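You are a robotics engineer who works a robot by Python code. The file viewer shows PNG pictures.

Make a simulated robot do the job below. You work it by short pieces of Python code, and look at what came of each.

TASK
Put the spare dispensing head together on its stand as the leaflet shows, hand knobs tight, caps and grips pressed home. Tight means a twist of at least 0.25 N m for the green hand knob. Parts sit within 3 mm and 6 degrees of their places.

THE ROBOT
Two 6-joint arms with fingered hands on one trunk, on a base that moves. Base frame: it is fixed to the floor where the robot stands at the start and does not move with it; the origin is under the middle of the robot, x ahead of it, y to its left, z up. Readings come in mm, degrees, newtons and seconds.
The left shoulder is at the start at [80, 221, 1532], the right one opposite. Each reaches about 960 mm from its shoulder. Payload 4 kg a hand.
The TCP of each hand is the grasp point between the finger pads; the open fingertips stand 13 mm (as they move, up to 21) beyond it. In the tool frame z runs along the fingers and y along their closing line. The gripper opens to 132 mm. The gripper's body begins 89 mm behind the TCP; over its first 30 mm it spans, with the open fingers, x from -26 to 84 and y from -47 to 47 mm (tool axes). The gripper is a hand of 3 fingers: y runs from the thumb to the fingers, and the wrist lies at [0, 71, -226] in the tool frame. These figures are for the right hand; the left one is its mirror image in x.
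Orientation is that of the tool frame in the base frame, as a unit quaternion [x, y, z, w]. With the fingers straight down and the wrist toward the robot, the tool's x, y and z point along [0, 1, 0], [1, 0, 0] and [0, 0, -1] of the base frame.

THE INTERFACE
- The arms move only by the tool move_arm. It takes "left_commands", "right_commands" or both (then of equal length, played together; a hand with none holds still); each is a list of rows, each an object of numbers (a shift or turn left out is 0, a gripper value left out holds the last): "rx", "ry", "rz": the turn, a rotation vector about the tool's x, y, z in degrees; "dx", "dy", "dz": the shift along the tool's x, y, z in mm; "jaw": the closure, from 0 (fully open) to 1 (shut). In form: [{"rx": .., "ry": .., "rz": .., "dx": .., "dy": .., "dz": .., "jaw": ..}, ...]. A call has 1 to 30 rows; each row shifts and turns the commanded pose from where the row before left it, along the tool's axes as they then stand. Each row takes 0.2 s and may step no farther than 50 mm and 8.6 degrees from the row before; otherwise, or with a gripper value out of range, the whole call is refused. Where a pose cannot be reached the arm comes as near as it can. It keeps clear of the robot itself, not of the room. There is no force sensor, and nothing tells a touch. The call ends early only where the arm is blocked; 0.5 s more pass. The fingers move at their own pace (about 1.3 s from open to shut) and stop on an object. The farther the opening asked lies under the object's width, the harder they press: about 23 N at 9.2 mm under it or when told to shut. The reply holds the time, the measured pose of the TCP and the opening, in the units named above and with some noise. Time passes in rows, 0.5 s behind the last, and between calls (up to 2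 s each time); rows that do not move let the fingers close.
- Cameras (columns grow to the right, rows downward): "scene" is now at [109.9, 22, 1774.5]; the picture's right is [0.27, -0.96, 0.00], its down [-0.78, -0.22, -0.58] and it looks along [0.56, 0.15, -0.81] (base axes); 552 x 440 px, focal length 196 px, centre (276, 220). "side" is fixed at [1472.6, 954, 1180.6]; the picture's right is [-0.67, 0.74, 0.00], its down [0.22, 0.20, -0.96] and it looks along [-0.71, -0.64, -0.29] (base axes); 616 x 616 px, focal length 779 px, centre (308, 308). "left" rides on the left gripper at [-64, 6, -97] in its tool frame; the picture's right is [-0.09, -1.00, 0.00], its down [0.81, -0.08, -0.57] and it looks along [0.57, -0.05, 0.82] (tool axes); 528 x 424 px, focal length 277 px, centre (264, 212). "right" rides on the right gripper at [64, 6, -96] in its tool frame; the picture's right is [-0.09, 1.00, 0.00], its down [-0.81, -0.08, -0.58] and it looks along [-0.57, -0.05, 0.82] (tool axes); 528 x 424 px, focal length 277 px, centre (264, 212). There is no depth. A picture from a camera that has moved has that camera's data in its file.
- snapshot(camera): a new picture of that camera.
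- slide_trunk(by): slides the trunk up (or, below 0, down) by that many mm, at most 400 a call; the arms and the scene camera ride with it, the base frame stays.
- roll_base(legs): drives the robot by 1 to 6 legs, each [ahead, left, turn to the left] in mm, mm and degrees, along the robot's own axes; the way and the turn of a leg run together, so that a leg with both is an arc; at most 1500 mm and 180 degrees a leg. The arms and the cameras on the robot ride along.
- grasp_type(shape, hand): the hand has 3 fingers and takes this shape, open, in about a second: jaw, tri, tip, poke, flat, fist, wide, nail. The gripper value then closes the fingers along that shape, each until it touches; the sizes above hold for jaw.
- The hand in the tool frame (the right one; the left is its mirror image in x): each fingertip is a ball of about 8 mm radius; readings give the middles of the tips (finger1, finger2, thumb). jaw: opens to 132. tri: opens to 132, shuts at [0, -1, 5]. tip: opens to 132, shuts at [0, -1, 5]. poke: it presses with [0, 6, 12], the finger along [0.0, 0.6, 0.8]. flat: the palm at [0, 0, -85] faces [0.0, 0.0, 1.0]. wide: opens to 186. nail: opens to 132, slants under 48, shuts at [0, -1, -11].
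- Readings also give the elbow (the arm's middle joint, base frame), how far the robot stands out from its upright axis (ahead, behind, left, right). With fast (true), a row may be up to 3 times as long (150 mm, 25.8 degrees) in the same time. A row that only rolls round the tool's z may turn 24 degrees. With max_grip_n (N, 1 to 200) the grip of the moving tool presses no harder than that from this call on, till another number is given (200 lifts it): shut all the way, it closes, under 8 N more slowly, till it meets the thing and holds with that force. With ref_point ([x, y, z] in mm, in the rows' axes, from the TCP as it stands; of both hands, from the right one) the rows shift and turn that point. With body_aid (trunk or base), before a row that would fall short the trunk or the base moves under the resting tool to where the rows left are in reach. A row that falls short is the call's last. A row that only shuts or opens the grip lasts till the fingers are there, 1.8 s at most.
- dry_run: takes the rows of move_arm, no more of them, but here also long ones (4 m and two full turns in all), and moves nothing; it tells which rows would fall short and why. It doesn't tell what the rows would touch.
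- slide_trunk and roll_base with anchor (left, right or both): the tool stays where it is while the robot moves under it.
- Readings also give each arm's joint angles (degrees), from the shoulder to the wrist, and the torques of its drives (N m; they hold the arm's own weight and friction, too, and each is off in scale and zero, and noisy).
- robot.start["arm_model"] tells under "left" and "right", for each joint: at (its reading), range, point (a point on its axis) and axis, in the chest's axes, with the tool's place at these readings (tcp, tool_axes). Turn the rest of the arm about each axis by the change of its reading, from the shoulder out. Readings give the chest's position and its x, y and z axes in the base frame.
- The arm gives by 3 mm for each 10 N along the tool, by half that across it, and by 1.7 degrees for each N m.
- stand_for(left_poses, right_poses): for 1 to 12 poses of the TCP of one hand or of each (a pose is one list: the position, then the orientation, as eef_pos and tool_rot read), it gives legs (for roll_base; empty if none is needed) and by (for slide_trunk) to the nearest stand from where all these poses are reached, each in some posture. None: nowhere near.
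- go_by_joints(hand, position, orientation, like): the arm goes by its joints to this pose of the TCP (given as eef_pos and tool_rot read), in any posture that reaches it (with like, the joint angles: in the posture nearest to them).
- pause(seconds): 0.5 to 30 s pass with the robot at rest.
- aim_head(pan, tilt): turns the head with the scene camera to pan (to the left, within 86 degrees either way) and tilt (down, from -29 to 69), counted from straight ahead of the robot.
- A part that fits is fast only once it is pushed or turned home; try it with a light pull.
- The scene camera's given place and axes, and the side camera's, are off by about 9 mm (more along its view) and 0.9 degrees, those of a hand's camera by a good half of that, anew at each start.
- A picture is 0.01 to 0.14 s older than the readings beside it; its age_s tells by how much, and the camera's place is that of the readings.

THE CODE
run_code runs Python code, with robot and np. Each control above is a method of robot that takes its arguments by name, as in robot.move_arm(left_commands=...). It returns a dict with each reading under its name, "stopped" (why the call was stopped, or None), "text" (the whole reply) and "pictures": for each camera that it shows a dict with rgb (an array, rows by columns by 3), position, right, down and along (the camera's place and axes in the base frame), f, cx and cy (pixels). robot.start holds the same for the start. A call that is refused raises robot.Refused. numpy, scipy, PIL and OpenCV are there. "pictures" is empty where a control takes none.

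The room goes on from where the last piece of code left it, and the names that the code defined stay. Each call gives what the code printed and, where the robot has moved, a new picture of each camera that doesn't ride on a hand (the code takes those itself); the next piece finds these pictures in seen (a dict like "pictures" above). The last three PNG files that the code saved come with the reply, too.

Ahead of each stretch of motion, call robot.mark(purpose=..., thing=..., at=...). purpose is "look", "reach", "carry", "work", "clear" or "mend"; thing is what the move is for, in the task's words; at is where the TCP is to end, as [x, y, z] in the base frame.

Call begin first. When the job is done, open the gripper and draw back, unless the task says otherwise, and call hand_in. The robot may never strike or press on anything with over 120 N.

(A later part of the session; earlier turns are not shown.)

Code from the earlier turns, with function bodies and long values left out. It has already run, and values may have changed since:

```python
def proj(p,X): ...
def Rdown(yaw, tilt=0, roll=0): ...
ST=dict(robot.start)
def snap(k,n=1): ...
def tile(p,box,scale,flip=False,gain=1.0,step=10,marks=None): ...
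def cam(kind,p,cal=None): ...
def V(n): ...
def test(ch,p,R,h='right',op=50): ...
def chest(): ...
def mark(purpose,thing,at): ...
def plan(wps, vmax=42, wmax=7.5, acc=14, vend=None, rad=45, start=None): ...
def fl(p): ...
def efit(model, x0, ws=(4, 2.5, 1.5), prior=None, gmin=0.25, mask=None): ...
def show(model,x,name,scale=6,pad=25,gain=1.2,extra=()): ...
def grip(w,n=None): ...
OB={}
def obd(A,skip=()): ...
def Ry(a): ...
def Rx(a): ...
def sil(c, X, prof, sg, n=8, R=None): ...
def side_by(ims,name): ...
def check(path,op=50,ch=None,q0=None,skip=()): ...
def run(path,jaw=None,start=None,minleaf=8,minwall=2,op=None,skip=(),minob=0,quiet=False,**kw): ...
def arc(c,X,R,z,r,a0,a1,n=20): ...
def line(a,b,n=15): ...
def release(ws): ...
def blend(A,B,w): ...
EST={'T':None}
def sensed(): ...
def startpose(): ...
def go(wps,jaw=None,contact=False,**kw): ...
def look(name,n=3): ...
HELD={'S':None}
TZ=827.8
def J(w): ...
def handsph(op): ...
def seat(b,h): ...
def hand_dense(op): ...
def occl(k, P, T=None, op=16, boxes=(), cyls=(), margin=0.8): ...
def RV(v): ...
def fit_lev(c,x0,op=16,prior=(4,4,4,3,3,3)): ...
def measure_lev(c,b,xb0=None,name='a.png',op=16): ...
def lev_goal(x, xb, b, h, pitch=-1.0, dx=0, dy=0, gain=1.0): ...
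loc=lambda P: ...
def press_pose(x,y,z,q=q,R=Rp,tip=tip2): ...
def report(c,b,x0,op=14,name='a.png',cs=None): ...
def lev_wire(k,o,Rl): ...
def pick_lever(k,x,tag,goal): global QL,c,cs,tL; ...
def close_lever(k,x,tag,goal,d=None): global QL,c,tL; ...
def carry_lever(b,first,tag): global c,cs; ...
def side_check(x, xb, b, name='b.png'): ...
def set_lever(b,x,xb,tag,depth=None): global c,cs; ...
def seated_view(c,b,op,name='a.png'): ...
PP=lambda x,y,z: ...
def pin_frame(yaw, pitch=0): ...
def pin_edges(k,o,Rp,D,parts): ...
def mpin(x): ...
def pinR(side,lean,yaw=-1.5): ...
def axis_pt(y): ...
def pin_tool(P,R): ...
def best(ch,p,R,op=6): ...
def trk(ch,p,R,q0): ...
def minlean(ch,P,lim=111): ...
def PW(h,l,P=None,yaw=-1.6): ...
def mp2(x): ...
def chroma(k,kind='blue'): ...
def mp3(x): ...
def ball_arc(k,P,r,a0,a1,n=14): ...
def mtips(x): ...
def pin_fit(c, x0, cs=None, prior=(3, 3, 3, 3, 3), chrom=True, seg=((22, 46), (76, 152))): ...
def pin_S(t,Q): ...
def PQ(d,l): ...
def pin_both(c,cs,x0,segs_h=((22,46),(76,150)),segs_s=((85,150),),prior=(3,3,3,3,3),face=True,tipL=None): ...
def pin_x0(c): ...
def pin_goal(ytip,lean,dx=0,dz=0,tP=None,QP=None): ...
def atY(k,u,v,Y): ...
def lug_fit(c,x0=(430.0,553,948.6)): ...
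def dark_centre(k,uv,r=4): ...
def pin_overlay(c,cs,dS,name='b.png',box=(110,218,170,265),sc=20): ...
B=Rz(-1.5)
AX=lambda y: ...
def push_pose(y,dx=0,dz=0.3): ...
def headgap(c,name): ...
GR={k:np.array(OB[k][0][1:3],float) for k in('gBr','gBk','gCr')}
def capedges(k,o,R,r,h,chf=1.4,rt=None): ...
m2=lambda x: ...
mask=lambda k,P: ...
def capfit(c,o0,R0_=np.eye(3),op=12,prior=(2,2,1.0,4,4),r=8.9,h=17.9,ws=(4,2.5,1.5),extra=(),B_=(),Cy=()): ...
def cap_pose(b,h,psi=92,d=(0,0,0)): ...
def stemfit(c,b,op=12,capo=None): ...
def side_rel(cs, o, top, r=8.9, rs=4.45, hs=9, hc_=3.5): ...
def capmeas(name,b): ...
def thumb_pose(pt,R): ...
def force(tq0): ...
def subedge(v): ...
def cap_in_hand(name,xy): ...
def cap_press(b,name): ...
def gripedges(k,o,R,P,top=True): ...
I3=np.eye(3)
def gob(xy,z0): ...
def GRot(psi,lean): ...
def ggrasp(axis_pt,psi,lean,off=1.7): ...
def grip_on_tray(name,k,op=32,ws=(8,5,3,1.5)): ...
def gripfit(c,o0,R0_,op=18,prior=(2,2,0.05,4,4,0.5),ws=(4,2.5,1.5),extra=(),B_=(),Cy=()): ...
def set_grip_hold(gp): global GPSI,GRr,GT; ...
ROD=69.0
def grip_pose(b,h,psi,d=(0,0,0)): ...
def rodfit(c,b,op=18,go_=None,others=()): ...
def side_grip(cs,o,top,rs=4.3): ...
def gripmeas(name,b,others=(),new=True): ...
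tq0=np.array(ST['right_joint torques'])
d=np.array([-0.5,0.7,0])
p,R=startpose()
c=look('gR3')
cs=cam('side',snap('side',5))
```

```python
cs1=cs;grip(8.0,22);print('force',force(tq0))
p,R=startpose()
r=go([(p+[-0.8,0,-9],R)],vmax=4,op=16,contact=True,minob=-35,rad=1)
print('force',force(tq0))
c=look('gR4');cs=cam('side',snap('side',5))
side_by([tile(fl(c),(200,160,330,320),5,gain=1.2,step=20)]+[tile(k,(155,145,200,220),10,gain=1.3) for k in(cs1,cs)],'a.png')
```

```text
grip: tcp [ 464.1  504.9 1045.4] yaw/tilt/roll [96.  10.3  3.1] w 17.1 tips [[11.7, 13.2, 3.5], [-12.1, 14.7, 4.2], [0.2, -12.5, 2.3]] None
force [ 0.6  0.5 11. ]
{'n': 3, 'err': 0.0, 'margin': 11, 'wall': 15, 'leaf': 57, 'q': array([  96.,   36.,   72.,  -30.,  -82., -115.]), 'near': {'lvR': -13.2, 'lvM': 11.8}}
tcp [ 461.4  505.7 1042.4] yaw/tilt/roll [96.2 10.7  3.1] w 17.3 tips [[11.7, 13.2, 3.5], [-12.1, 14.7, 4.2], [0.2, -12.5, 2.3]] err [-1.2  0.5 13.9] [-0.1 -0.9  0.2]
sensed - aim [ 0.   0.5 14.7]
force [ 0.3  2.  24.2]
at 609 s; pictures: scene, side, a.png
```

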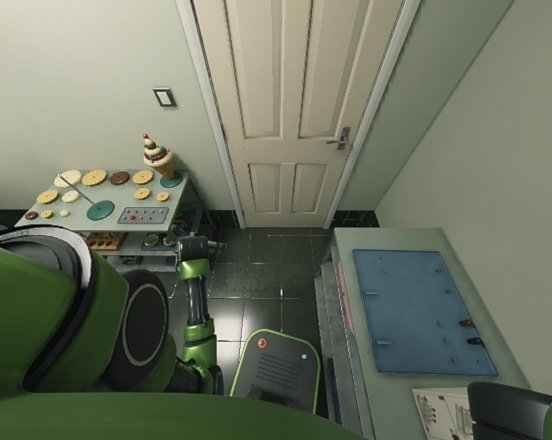

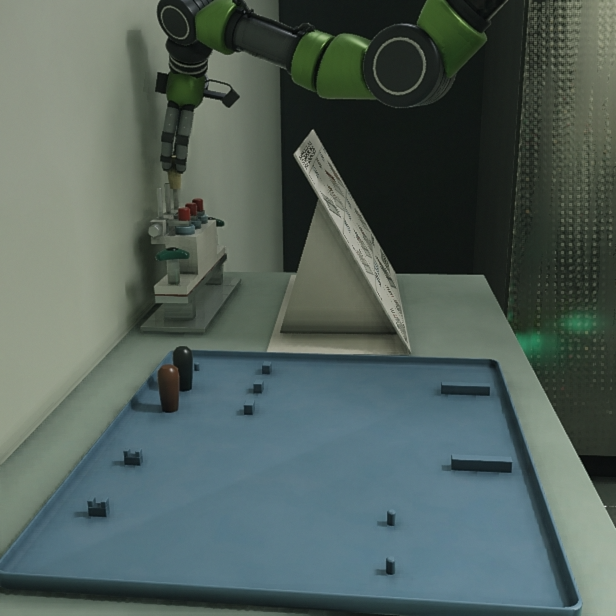

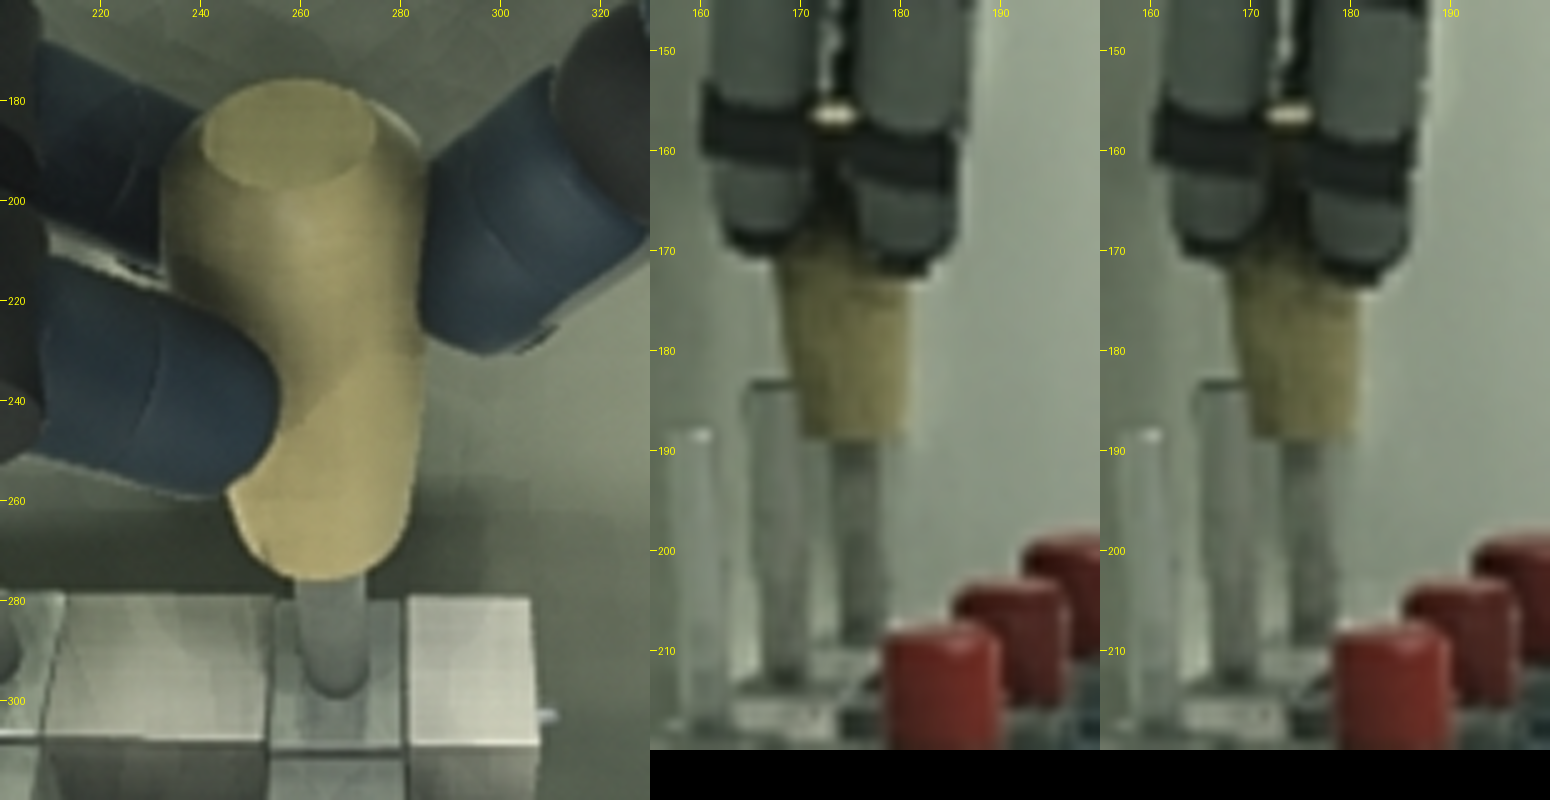

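```python
cs2=cs;p,R=startpose();S_=sensed()[0]
r=go([(np.array([p[0]+1.2,p[1]+0.3,S_[2]+1.5+4.0]),R)],vmax=8,op=16,contact=True,minob=-35,rad=1)
print('force',force(tq0))
c=look('gR5');cs=cam('side',snap('side',5))
side_by([tile(fl(c),(200,160,330,320),5,gain=1.2,step=20)]+[tile(k,(155,145,200,220),10,gain=1.3) for k in(cs2,cs)],'a.png')
```

```text
{'n': 3, 'err': 0.0, 'margin': 11, 'wall': 14, 'leaf': 61, 'q': array([  96.,   37.,   73.,  -30.,  -84., -117.]), 'near': {'lvR': -13.0}}
tcp [ 463.9  506.  1046.8] yaw/tilt/roll [96.1  9.8  3.2] w 15.3 tips [[12.6, 13.6, 5.2], [-12.0, 15.2, 4.5], [-0.6, -13.7, 2.7]] err [ 0.1  0.4 -1.9] [0.1 0.1 0.1]
sensed - aim [ 0.2 -0.1 -1.8]
force [-0.3 -0.2 -3.6]
at 610 s; pictures: scene, side, a.png
```

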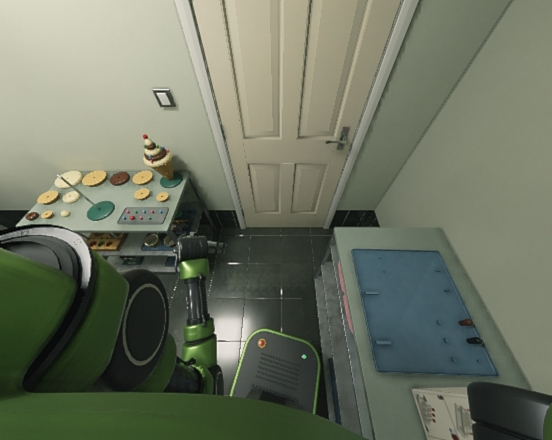

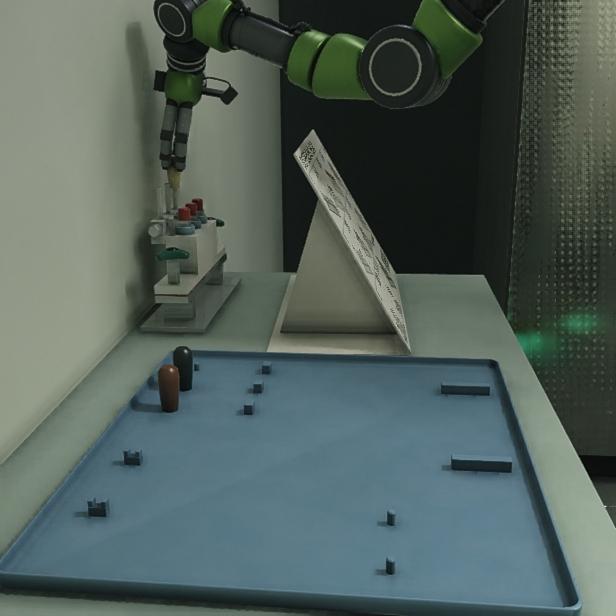

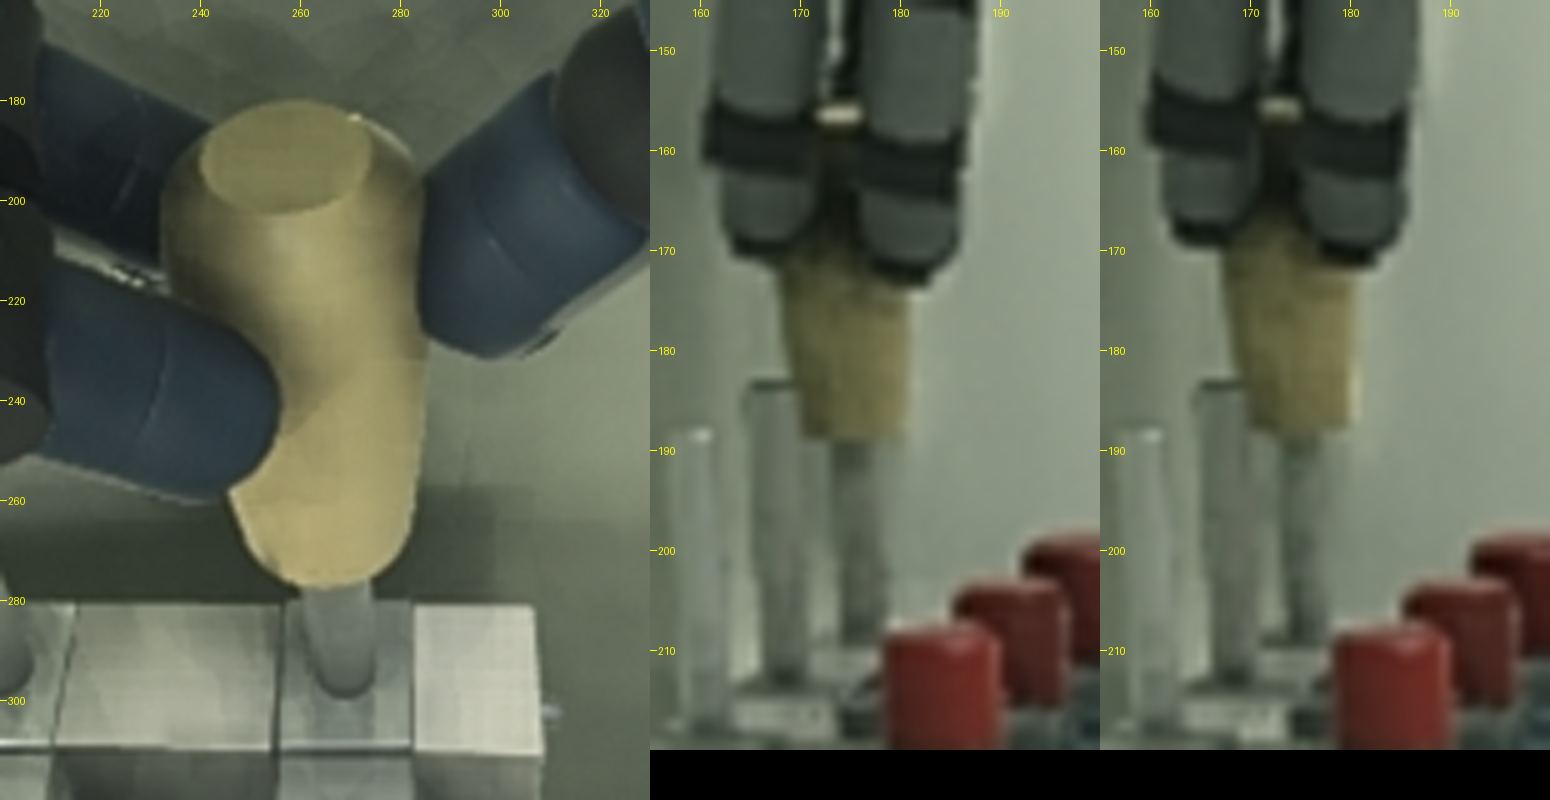

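```python
cs3=cs;p,R=startpose()
r=go([(p+[0,0,2.8],R)],vmax=4,op=16,contact=True,minob=-35,rad=1)
print('force',force(tq0))
c=look('gR6');cs=cam('side',snap('side',5))
side_by([tile(fl(V(n)),(235,250,315,320),7,gain=1.2,step=20) for n in('gR5','gR6')]+[tile(k,(160,160,190,215),9,gain=1.3) for k in(cs3,cs)],'a.png')
```

```text
{'n': 1, 'err': 0.0, 'margin': 11, 'wall': 14, 'leaf': 64, 'q': array([  96.,   37.,   74.,  -29.,  -85., -117.]), 'near': {'lvR': -7.6}}
tcp [ 463.1  506.5 1052.2] yaw/tilt/roll [96.   9.9  3. ] w 15.7 tips [[12.3, 14.1, 4.6], [-12.0, 15.2, 4.5], [-0.5, -13.8, 1.9]] err [-0.7  1.   0.7] [-0.1 -0.   0.1]
sensed - aim [-0.6  0.7  0.8]
force [-0.2  0.2  0.6]
at 611 s; pictures: scene, side, a.png
```

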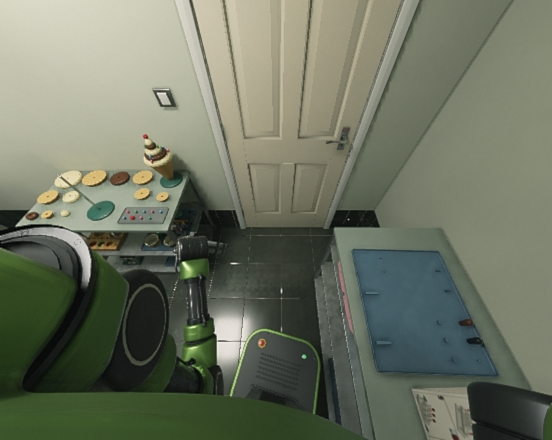

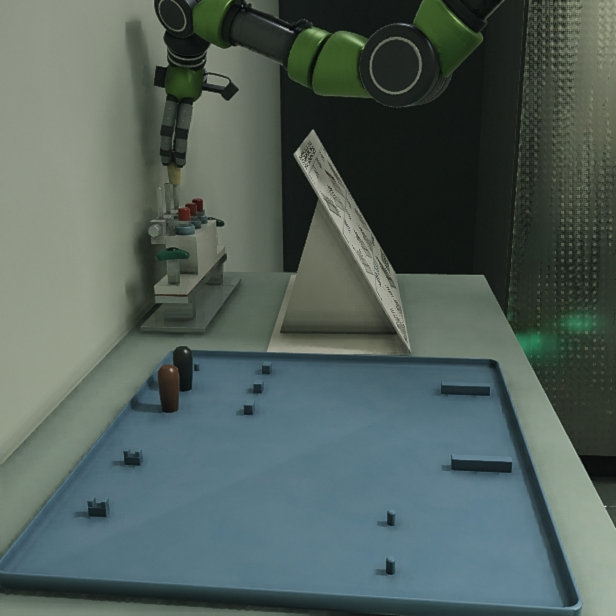

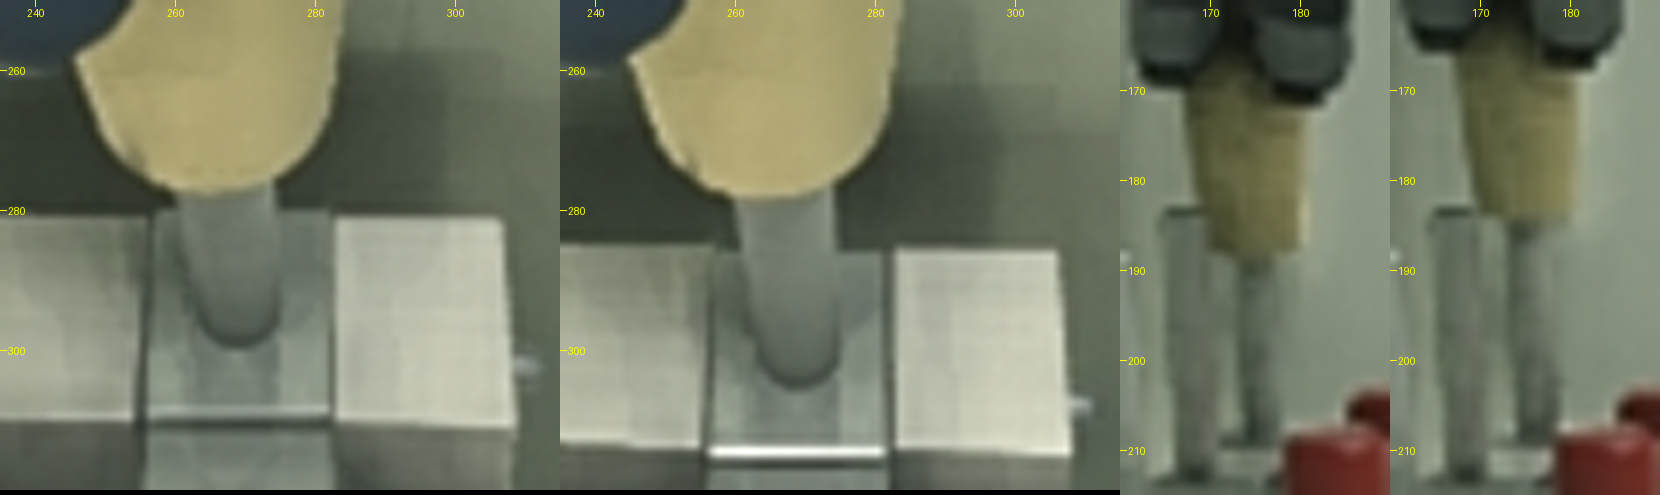

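```python
p,R=startpose()
mark('mend','cream grip',p+[0,0,-10])
r=go([(p+[0,0,-5.8],R)],vmax=4,op=16,contact=True,minob=-35,rad=1)
print('force',force(tq0))
c=look('gR7');cs=cam('side',snap('side',5))
side_by([tile(fl(V(n)),(235,250,315,320),7,gain=1.2,step=20) for n in('gR4','gR7')]+[tile(k,(160,160,190,215),9,gain=1.3) for k in(cs2,cs)],'a.png')
```

```text
{'n': 2, 'err': 0.0, 'margin': 11, 'wall': 14, 'leaf': 62, 'q': array([  96.,   37.,   74.,  -30.,  -84., -117.]), 'near': {'lvR': -12.9}}
tcp [ 462.5  506.9 1045.1] yaw/tilt/roll [96.1  9.9  3.1] w 15.7 tips [[12.3, 14.1, 4.6], [-12.0, 15.2, 4.5], [-0.5, -13.8, 1.9]] err [-1.3  1.3 -0.6] [ 0.  -0.1  0.1]
sensed - aim [ 0.1  1.1 -0.4]
force [0.4 0.1 0.1]
at 612 s; pictures: scene, side, a.png
```

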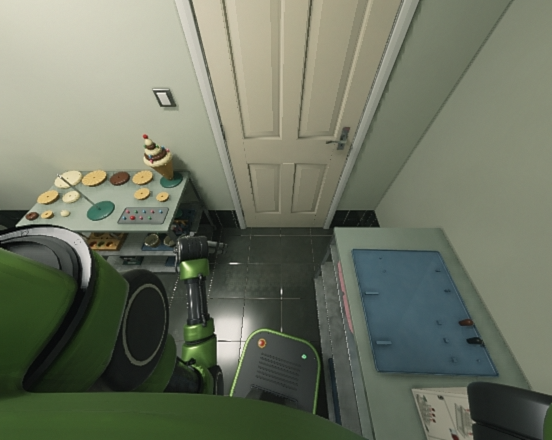

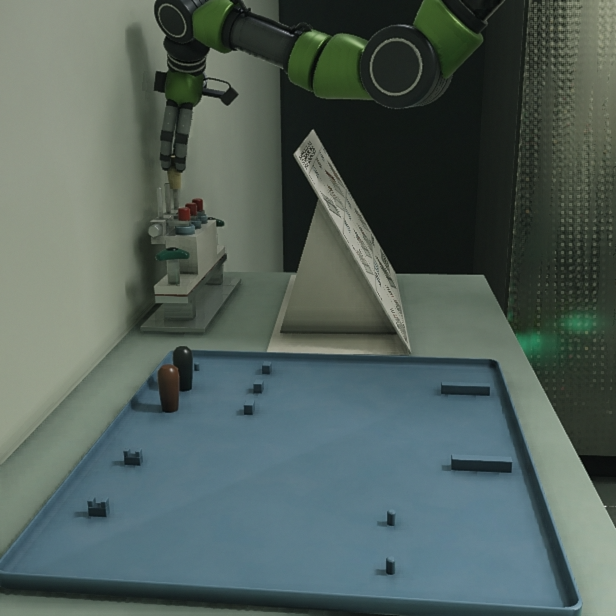

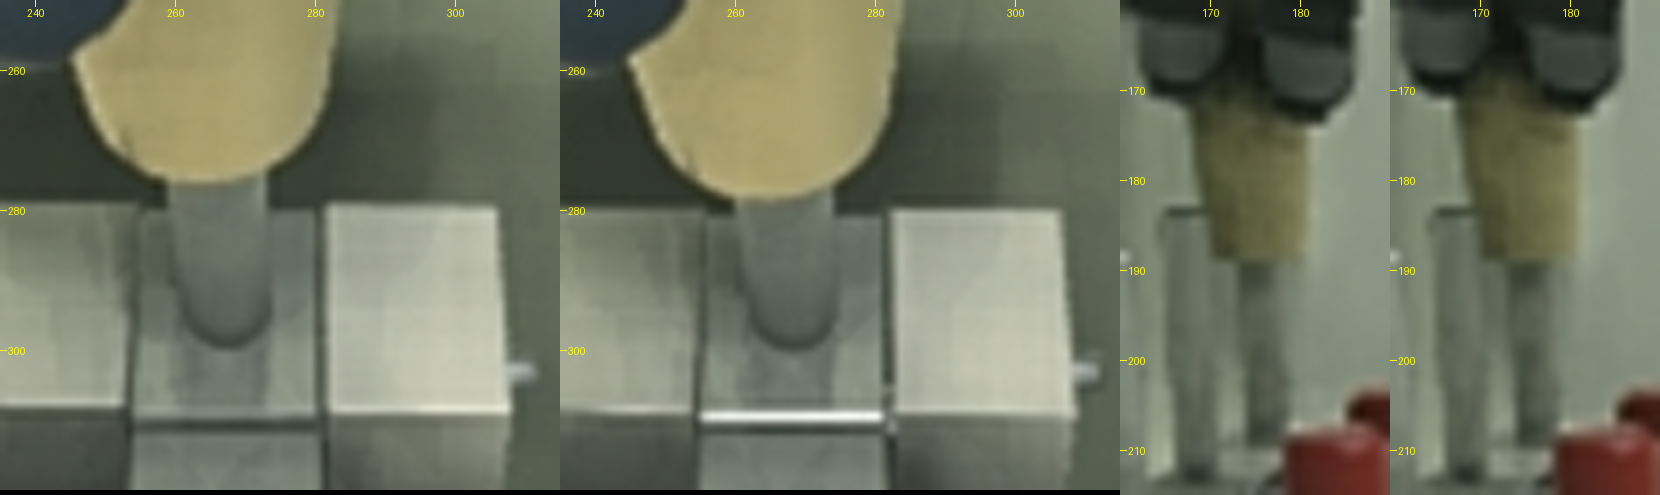

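```python
p,R=startpose()
mark('work','cream grip',p+[0,0,-3])
r=go([(p+[-1.0,-0.3,-18],R)],vmax=6,op=16,contact=True,minob=-35,rad=1)
F=force(tq0);print('force',F)
c=look('gR8');cs4=cam('side',snap('side',5))
if F[2]>22:
    r=go([(p+[-0.3,-0.3,-3.5],R)],vmax=8,op=16,contact=True,minob=-35,rad=1);print('force',force(tq0))
    mark('clear','cream grip',p+[0,0,30]);release([27]);EST['T']=blend(startpose(),sensed(),0.6)
c=look('gR9');cs=cam('side',snap('side',5))
side_by([tile(fl(V(n)),(215,165,315,320),5,gain=1.2,step=20) for n in('gR8','gR9')]+[tile(k,(158,145,192,220),9,gain=1.3) for k in(cs4,cs)],'a.png')
```

```text
{'n': 4, 'err': 0.0, 'margin': 11, 'wall': 15, 'leaf': 55, 'q': array([  96.,   36.,   72.,  -30.,  -82., -115.]), 'near': {'lvR': -13.1, 'lvM': 11.1}}
tcp [ 462.2  505.2 1042.4] yaw/tilt/roll [96.2 10.7  3. ] w 17.4 tips [[12.3, 14.1, 4.6], [-12.2, 14.8, 4.3], [0.3, -12.6, 1.6]] err [-0.6 -0.1 14.7] [-0.1 -0.8  0.2]
sensed - aim [ 0.2 -0.6 14.9]
force [ 0.8  1.3 24.6]
{'n': 2, 'err': 0.0, 'margin': 11, 'wall': 15, 'leaf': 61, 'q': array([  96.,   37.,   72.,  -30.,  -83., -116.]), 'near': {'lvR': -13.2}}
tcp [ 464.4  505.3 1044.3] yaw/tilt/roll [96.1 10.1  3.2] w 17.5 tips [[12.3, 14.1, 4.6], [-12.2, 14.8, 4.3], [0.3, -12.6, 1.6]] err [0.9 0.  2.1] [ 0.1 -0.3  0.1]
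sensed - aim [ 0.7 -0.9  2.3]
force [0.3 0.6 4.2]
open: tcp [ 463.   505.1 1042. ] yaw/tilt/roll [95.9  9.8  3.1] w 26.5 tips [[12.0, 20.9, 4.9], [-11.5, 21.3, 5.0], [0.0, -20.5, 4.6]]
at 616 s; pictures: scene, side, a.png
```

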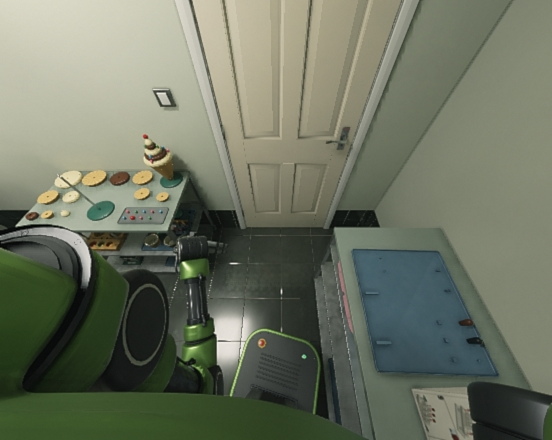

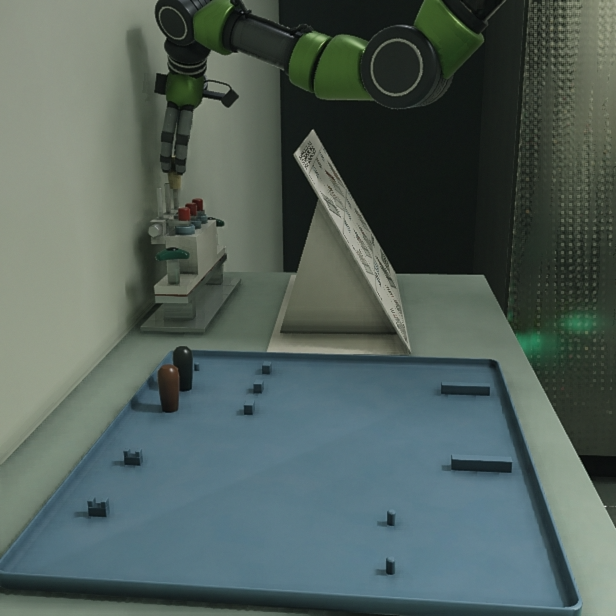

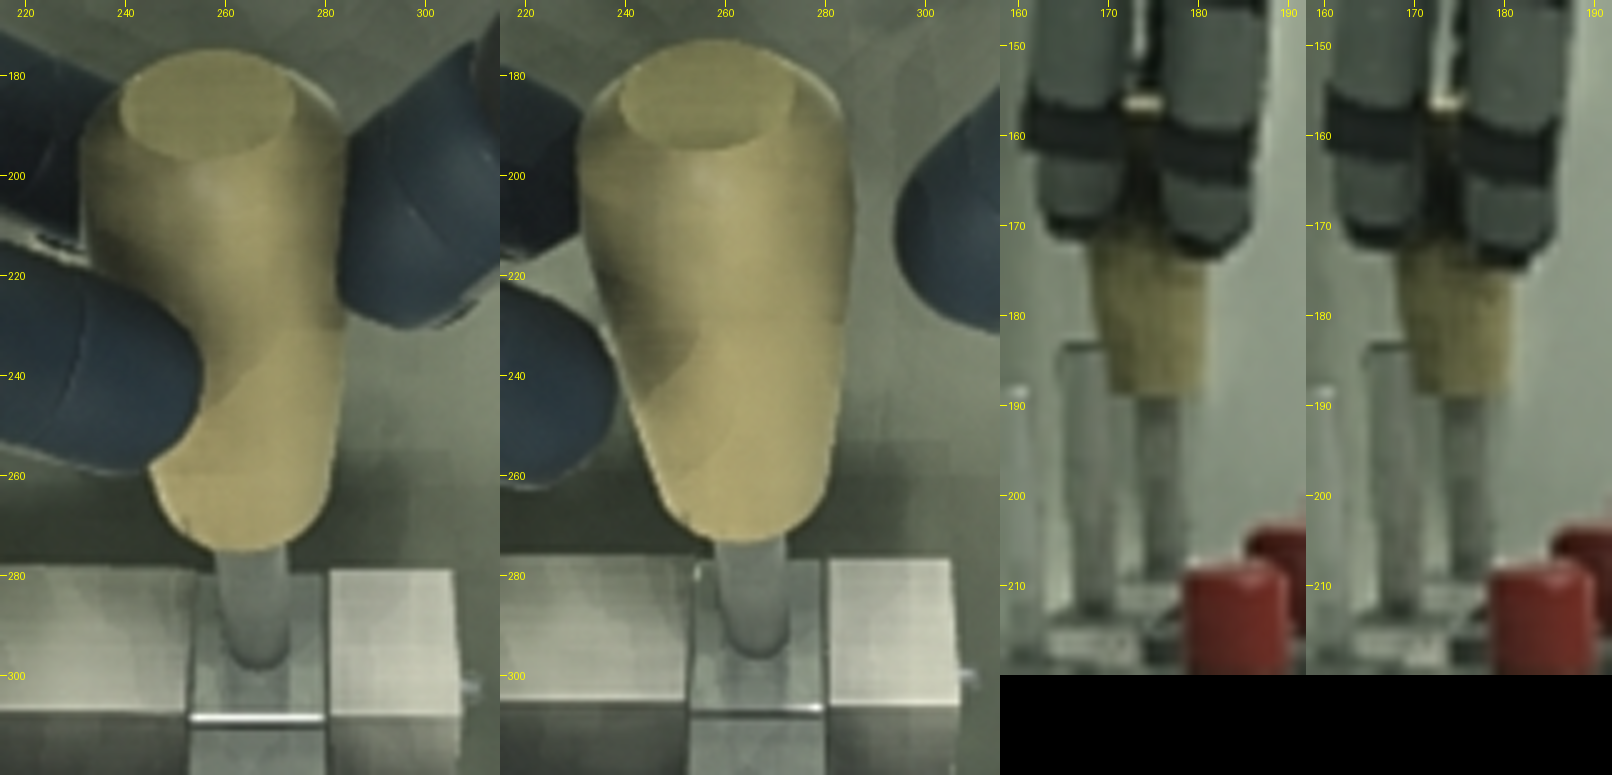

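```python
HELD['S']=None;SEATZ=1002.6
OB['tR']=gob(seat('R',0)[:2],SEATZ)
def dclear(p,R,w,keys):
    H=hand_dense(w);A=np.c_[p+H[:,:3]@R.T,H[:,3]];d=obd(A);return round(min(d[k] for k in keys),1)
def GR2(psi,lean,tx):return Rdown(psi)@Ry(-lean)@Rx(tx)
ch=chest()
for hg in(37,40):
 for lean,tx in((10,-2),(13,-2),(13,2),(16,-2)):
  out=[]
  for psi in(110,118,126,134,142):
    R=GR2(psi,lean,tx);a=seat('M',0)*[1,1,0]+[0,0,SEATZ+hg];p=a-R@np.array([0,2.4,4.4]);t=test(ch,p,R,op=26);t2=test(ch,p+[0,0,30],R,op=26)
    out.append('x' if t is None or t2 is None else '%3d: n%4.1f/%4.1f w%4.1f m%2d'%(psi,dclear(p-[0,0,3.5],R,16,['tR']),dclear(p-[0,0,3.5],R,26,['tR']),t[2][0],min(t[1],t2[1])))
  print(hg,lean,tx,' | '.join(out))
print(GR2(90,0,5)@np.array([0,-20,4.]),GR2(90,0,0)@np.array([0,-20,4.]))
```

```text
37 10 -2 110: n-4.8/-6.0 w 9.2 m13 | 118: n-1.2/-1.6 w 7.1 m12 | 126: n 3.1/ 3.2 w-0.0 m11 | 134: n 7.6/ 8.1 w-6.6 m10 | 142: n12.2/13.0 w-12.5 m 9
37 13 -2 110: n-5.4/-6.7 w15.4 m13 | 118: n-1.9/-2.4 w 9.0 m11 | 126: n 2.3/ 2.4 w 1.8 m10 | 134: n 6.8/ 7.5 w-5.0 m 9 | 142: n11.4/12.4 w-11.2 m 8
37 13 2 110: n-3.7/-5.3 w18.6 m14 | 118: n-0.9/-1.8 w11.3 m13 | 126: n 2.7/ 2.5 w 4.3 m11 | 134: n 6.8/ 7.2 w-2.2 m10 | 142: n11.1/11.8 w-8.1 m 9
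37 16 -2 110: n-5.9/-7.3 w18.7 m12 | 118: n-2.6/-3.2 w10.9 m11 | 126: n 1.6/ 1.6 w 3.5 m 9 | 134: n 6.1/ 6.7 w-3.5 m 8 | 142: n10.7/11.7 w-9.8 m 7
40 10 -2 110: n-2.9/-4.4 w 9.2 m13 | 118: n 0.3/-0.6 w 7.1 m12 | 126: n 4.2/ 3.9 w-0.0 m11 | 134: n 8.3/ 8.6 w-6.6 m10 | 142: n12.5/13.2 w-12.5 m 9
40 13 -2 110: n-3.5/-4.8 w15.4 m13 | 118: n-0.3/-1.2 w 9.0 m11 | 126: n 3.4/ 3.2 w 1.8 m10 | 134: n 7.6/ 7.9 w-5.0 m 9 | 142: n11.9/12.7 w-11.2 m 8
40 13 2 110: n-2.1/-3.7 w18.6 m14 | 118: n 0.7/-0.4 w11.3 m13 | 126: n 4.0/ 3.6 w 4.3 m11 | 134: n 7.8/ 7.9 w-2.2 m10 | 142: n11.8/12.3 w-8.1 m 9
40 16 -2 110: n-4.1/-5.4 w18.7 m12 | 118: n-1.0/-1.9 w10.9 m11 | 126: n 2.7/ 2.6 w 3.5 m 9 | 134: n 6.9/ 7.3 w-3.5 m 8 | 142: n11.2/12.1 w-9.8 m 7
[ -0.  -20.3  -2.2] [ -0. -20.  -4.]
at 616 s; pictures: none, as the robot has not moved
```

```python
for hg in(40,):
 for lean,tx in((10,-2),(14,-2),(14,-6),(18,-4)):
  out=[]
  for psi in(50,56,62,68,74):
    R=GR2(psi,lean,tx);a=seat('M',0)*[1,1,0]+[0,0,SEATZ+hg];p=a-R@np.array([0,2.4,4.4]);t=test(ch,p,R,op=26);t2=test(ch,p+[0,0,30],R,op=26)
    out.append('x' if t is None or t2 is None else '%3d: n%4.1f/%4.1f w%4.1f m%2d'%(psi,dclear(p-[0,0,3.5],R,16,['tR']),dclear(p-[0,0,3.5],R,26,['tR']),t[2][0],min(t[1],t2[1])))
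  print(hg,lean,tx,' | '.join(out))
ims=[]
for n,w in(('gR8',17.4),('gR9',26.5)):
    k=V(n);kk=fl(k);p,R=k['tool'];H=handsph(w)[14:18]
    ims.append(tile(kk,(260,60,460,260),4,gain=1.6,step=20,marks=[proj(kk,ball_arc(k,p+R@h[:3],h[3],0,360,40)) for h in H[:3]]))
side_by(ims,'a.png');print(H)
```

```text
40 10 -2  50: n 8.6/ 8.0 w-13.6 m 1 |  56: n 5.7/ 4.7 w-6.2 m 4 |  62: n 2.7/ 1.4 w 1.1 m 7 |  68: n-0.1/-1.9 w 7.0 m10 |  74: n-2.6/-4.8 w11.6 m13
40 14 -2  50: n 9.3/ 8.5 w-3.2 m 2 |  56: n 6.3/ 5.4 w 0.9 m 6 |  62: n 3.4/ 2.0 w 5.3 m 9 |  68: n 0.5/-1.3 w 9.4 m12 |  74: n-2.1/-4.3 w12.6 m15
40 14 -6  50: n 8.6/ 8.0 w-0.5 m 3 |  56: n 5.4/ 4.7 w 3.4 m 6 |  62: n 2.2/ 1.2 w 7.3 m 9 |  68: n-1.0/-2.5 w10.2 m12 |  74: n-3.8/-5.9 w13.4 m15
40 18 -4  50: n 9.5/ 8.5 w 0.7 m 4 |  56: n 6.5/ 5.5 w 5.0 m 8 |  62: n 3.4/ 2.1 w 7.8 m11 |  68: n 0.3/-1.3 w10.8 m14 |  74: n-2.5/-4.4 w14.0 m16
[[  0.  -21.9   4.    8.6]
 [  0.  -34.5 -12.3  10. ]
 [  0.  -52.  -40.5  12.5]
 [  0.  -30.  -88.   12. ]]
at 616 s; pictures: a.png
```

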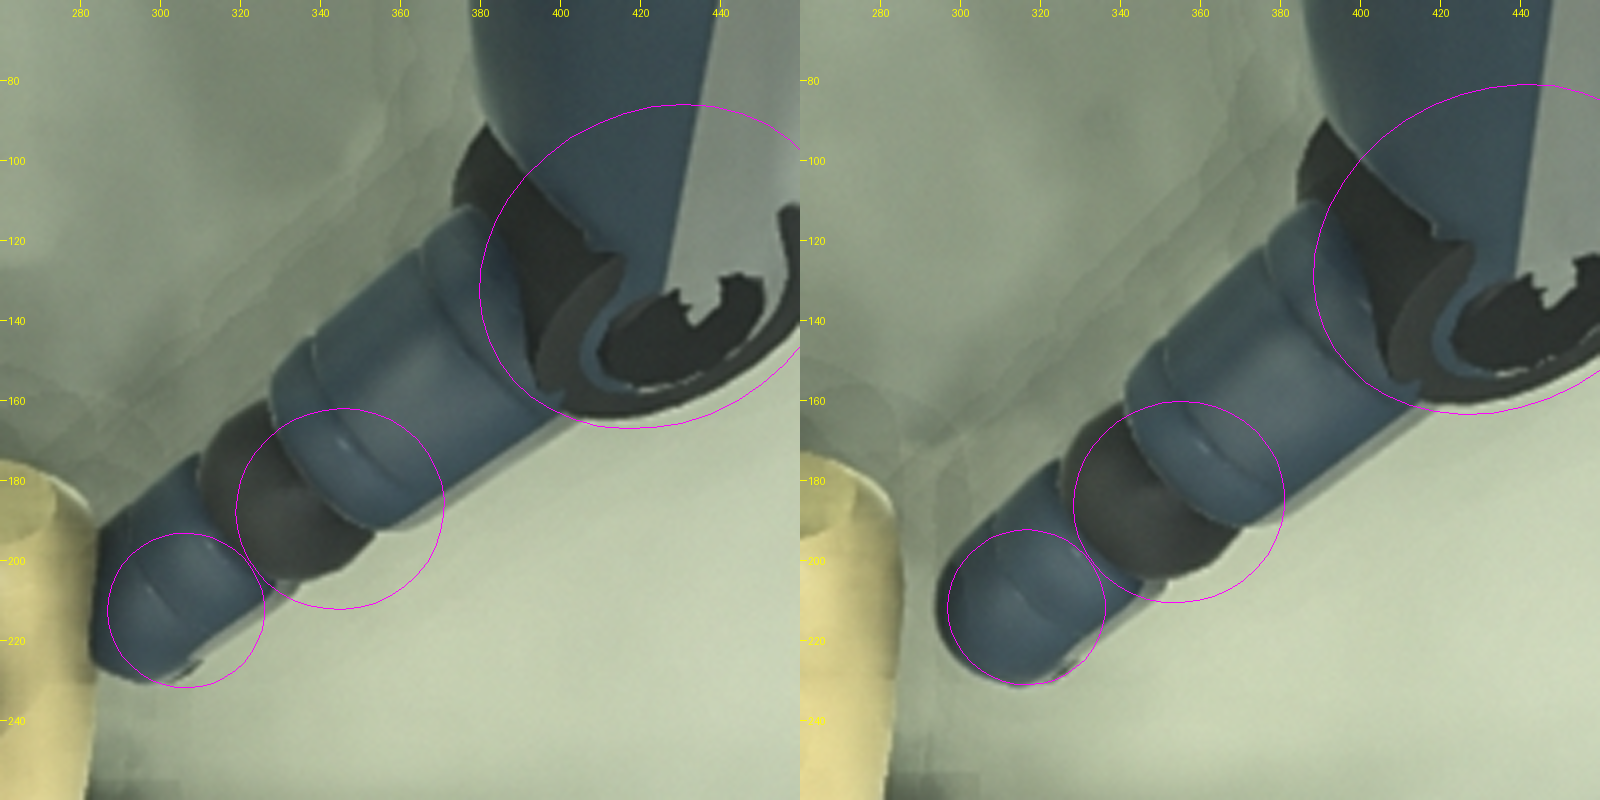

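```python
HG=40.0
p,R=startpose();pg,Rg=ggrasp([*GR['gBk'],TZ+HG],130,13,off=2.2)
wps=[(p+[0,1.5,4],R),(p+[-1,2,34],R),(np.array([430,700,1060.]),GRot(108,11)),(pg+[8,-12,90],GRot(127,13)),(pg+[0,0,27],Rg)]
st=startpose();path=[(p+[0,1.2,1],R),(p+[0,1.6,9],R)];path+=plan(wps[1:],start=path[-1],rad=14,acc=22,vend=12);c_=check(path,32);print(len(path),c_,check.tr[:,7].round())
print([dclear(*q,w,['tR']) for q,w in zip(path[:6],(30,32,32,32,32,32))])
assert c_['margin']>=5 and c_['leaf']>20 and c_['wall']>10
mark('reach','black grip',pg)
r=run(path,J(32),start=st,op=32,minob=-3,max_grip_n=9);S_=sensed();EST['T']=blend(path[-1],S_,0.75);print(S_[0]-path[-1][0])
x,t=grip_on_tray('g2h','gBk')
```

```text
17 {'n': 17, 'err': 0.0, 'margin': 11, 'wall': 15, 'leaf': 44, 'q': array([  55.,   10.,   89.,  -32.,  -76., -104.]), 'near': {'tR': 5.1}} [11. 11. 11. 14. 17. 21. 21. 20. 21. 22. 24. 26. 28. 31. 35. 38. 39.]
[np.float64(4.5), np.float64(5.1), np.float64(12.0), np.float64(7.3), np.float64(28.7), np.float64(57.1)]
{'n': 17, 'err': 0.0, 'margin': 11, 'wall': 15, 'leaf': 44, 'q': array([  55.,   10.,   89.,  -32.,  -76., -104.]), 'near': {'tR': 5.1}}
tcp [367.  909.5 898.4] yaw/tilt/roll [130.4   8.8   9.8] w 33.1 tips [[12.6, 23.8, 4.6], [-12.0, 23.4, 4.8], [-0.3, -25.3, 4.6]] err [ 0.2  0.6 -0.6] [-0.  -0.2 -0. ]
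[ 0.4  1.6 -0.8]
[366.  909.1  -0.4] n 92/92 med 0.16 grasp point in tool [ 9.  -1.2 31.9]
at 620 s; pictures: scene, side, a.png
```

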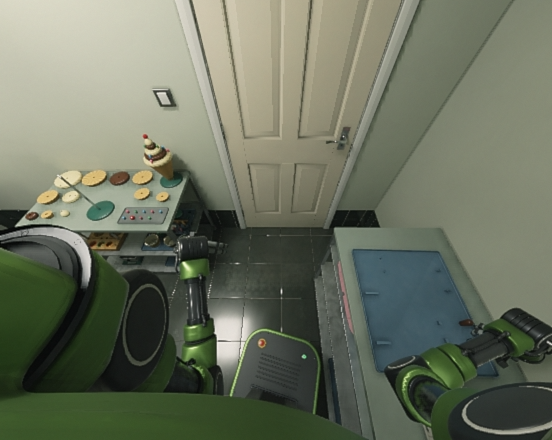

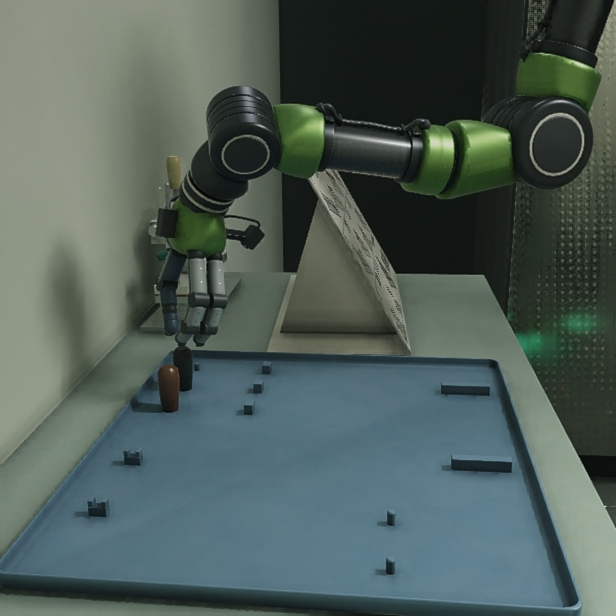

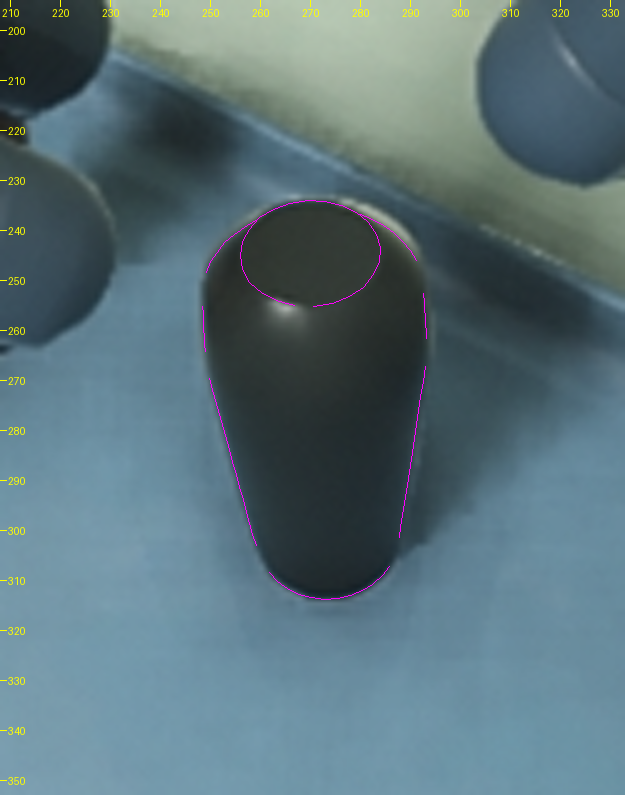

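```python
GR['gBk']=x[:2].copy()+[0.3,0.3];pg,Rg=ggrasp([*GR['gBk'],TZ+HG],130,13,off=2.2)
r=go([(pg+[0,0,15],Rg),(pg,Rg)],vmax=14,op=32,jaw=J(28),skip=('gBk',),rad=6)
x,t=grip_on_tray('g2g','gBk',28,ws=(5,3,1.5))
p,R=startpose();tg=R.T@(np.r_[x[:2],TZ+0.5+HG]-p);print('hold point in tool',tg)
```

```text
{'n': 3, 'err': 0.0, 'margin': 41, 'wall': 102, 'leaf': 74, 'q': array([  55.,   10.,   85.,  -33.,  -72., -102.]), 'near': {}}
tcp [367.2 906.4 874.4] yaw/tilt/roll [130.4   8.8   9.8] w 26.1 tips [[11.3, 21.2, 5.0], [-12.5, 22.1, 5.5], [-0.2, -23.1, 5.5]] err [ 0.2 -0.5  2.4] [-0.  -0.2 -0. ]
sensed - aim [ 0.  -0.6  2.1]
[364.5 909.9  -0.4] n 88/92 med 0.17 grasp point in tool [1.6 3.9 7.9]
hold point in tool [1. 4. 5.]
at 621 s; pictures: scene, side, a.png
```

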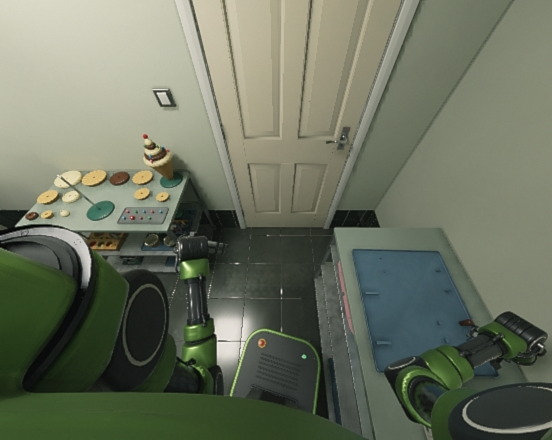

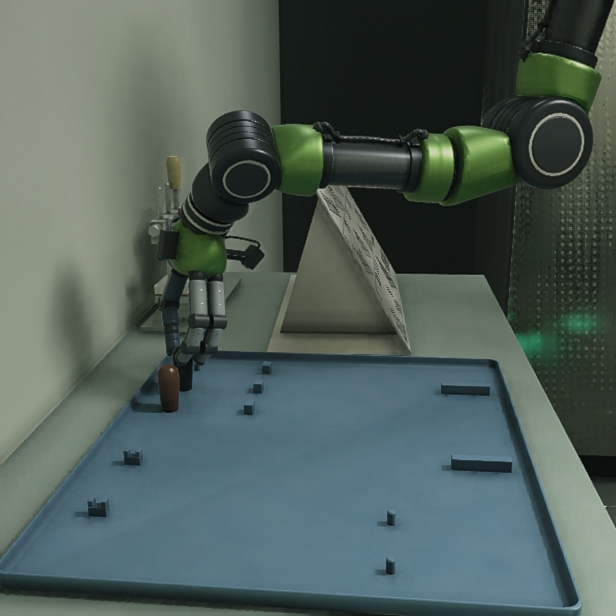

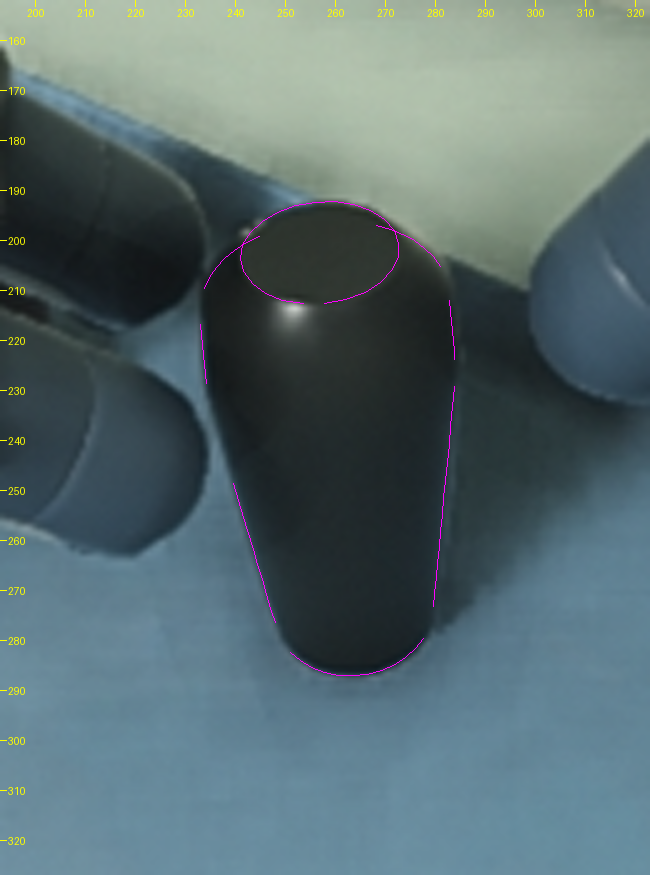

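```python
p,R=startpose();p1=p+R@np.array([0.4,1.5,1.3])
r=run([(p1,R)],[J(23)],start=(p,R),op=28,skip=('gBk',));EST['T']=(p1,R)
grip(13.5,9);c=look('g2c')
p,R=startpose();mark('carry','black grip',seat('M',115))
r=go([(p+[0,0,20],R)],vmax=10,acc=6,op=19,skip=('gBk',))
c=look('g2l');cs=cam('side',snap('side',5))
p,R=startpose();o0=p+R@np.array([0,2.3,4.4])-[0,0,HG]
o,Rc,x,m=gripfit(c,o0,I3,prior=(2,2,0.02,4,4,0.3));print(o,x[3:],efit.info,'z37 pt in tool',R.T@(x[:3]-p),'bottom',R.T@(o-p))
side_by([tile(fl(V(n)),(215,170,320,295),5,gain=1.4) for n in('g2c','g2l')]+[tile(cs,(160,310,220,400),7,gain=1.4)],'a.png')
```

```text
{'n': 1, 'err': 0.0, 'margin': 43, 'wall': 104, 'leaf': 74, 'q': array([  55.,   10.,   85.,  -33.,  -72., -102.]), 'near': {}}
tcp [365.4 907.7 873.4] yaw/tilt/roll [130.4   8.8   9.8] w 21.5 tips [[11.4, 19.0, 5.6], [-12.4, 19.0, 4.5], [0.2, -19.3, 4.4]] err [-0.6  0.   1.5] [-0.  -0.1 -0. ]
grip: tcp [365.5 907.5 873.3] yaw/tilt/roll [130.4   8.8   9.8] w 17.1 tips [[12.5, 14.9, 5.4], [-12.0, 16.6, 4.4], [0.4, -16.5, 2.9]] None
{'n': 3, 'err': 0.0, 'margin': 41, 'wall': 106, 'leaf': 75, 'q': array([  55.,   10.,   88.,  -32.,  -74., -104.]), 'near': {}}
tcp [365.  907.  891.6] yaw/tilt/roll [130.4   8.8   9.8] w 16.2 tips [[11.7, 14.0, 4.8], [-12.0, 16.6, 4.4], [-0.3, -15.9, 4.4]] err [-1.  -0.7 -0.3] [-0.  -0.1 -0. ]
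sensed - aim [-1.  -0.3 -0.3]
[364.8 908.9 847.6] [-1.1 -0.4 -0.2] n 82/92 med 0.17 z37 pt in tool [1.  1.9 7.2] bottom [ 9.6  0.  43.2]
at 625 s; pictures: scene, side, a.png
```

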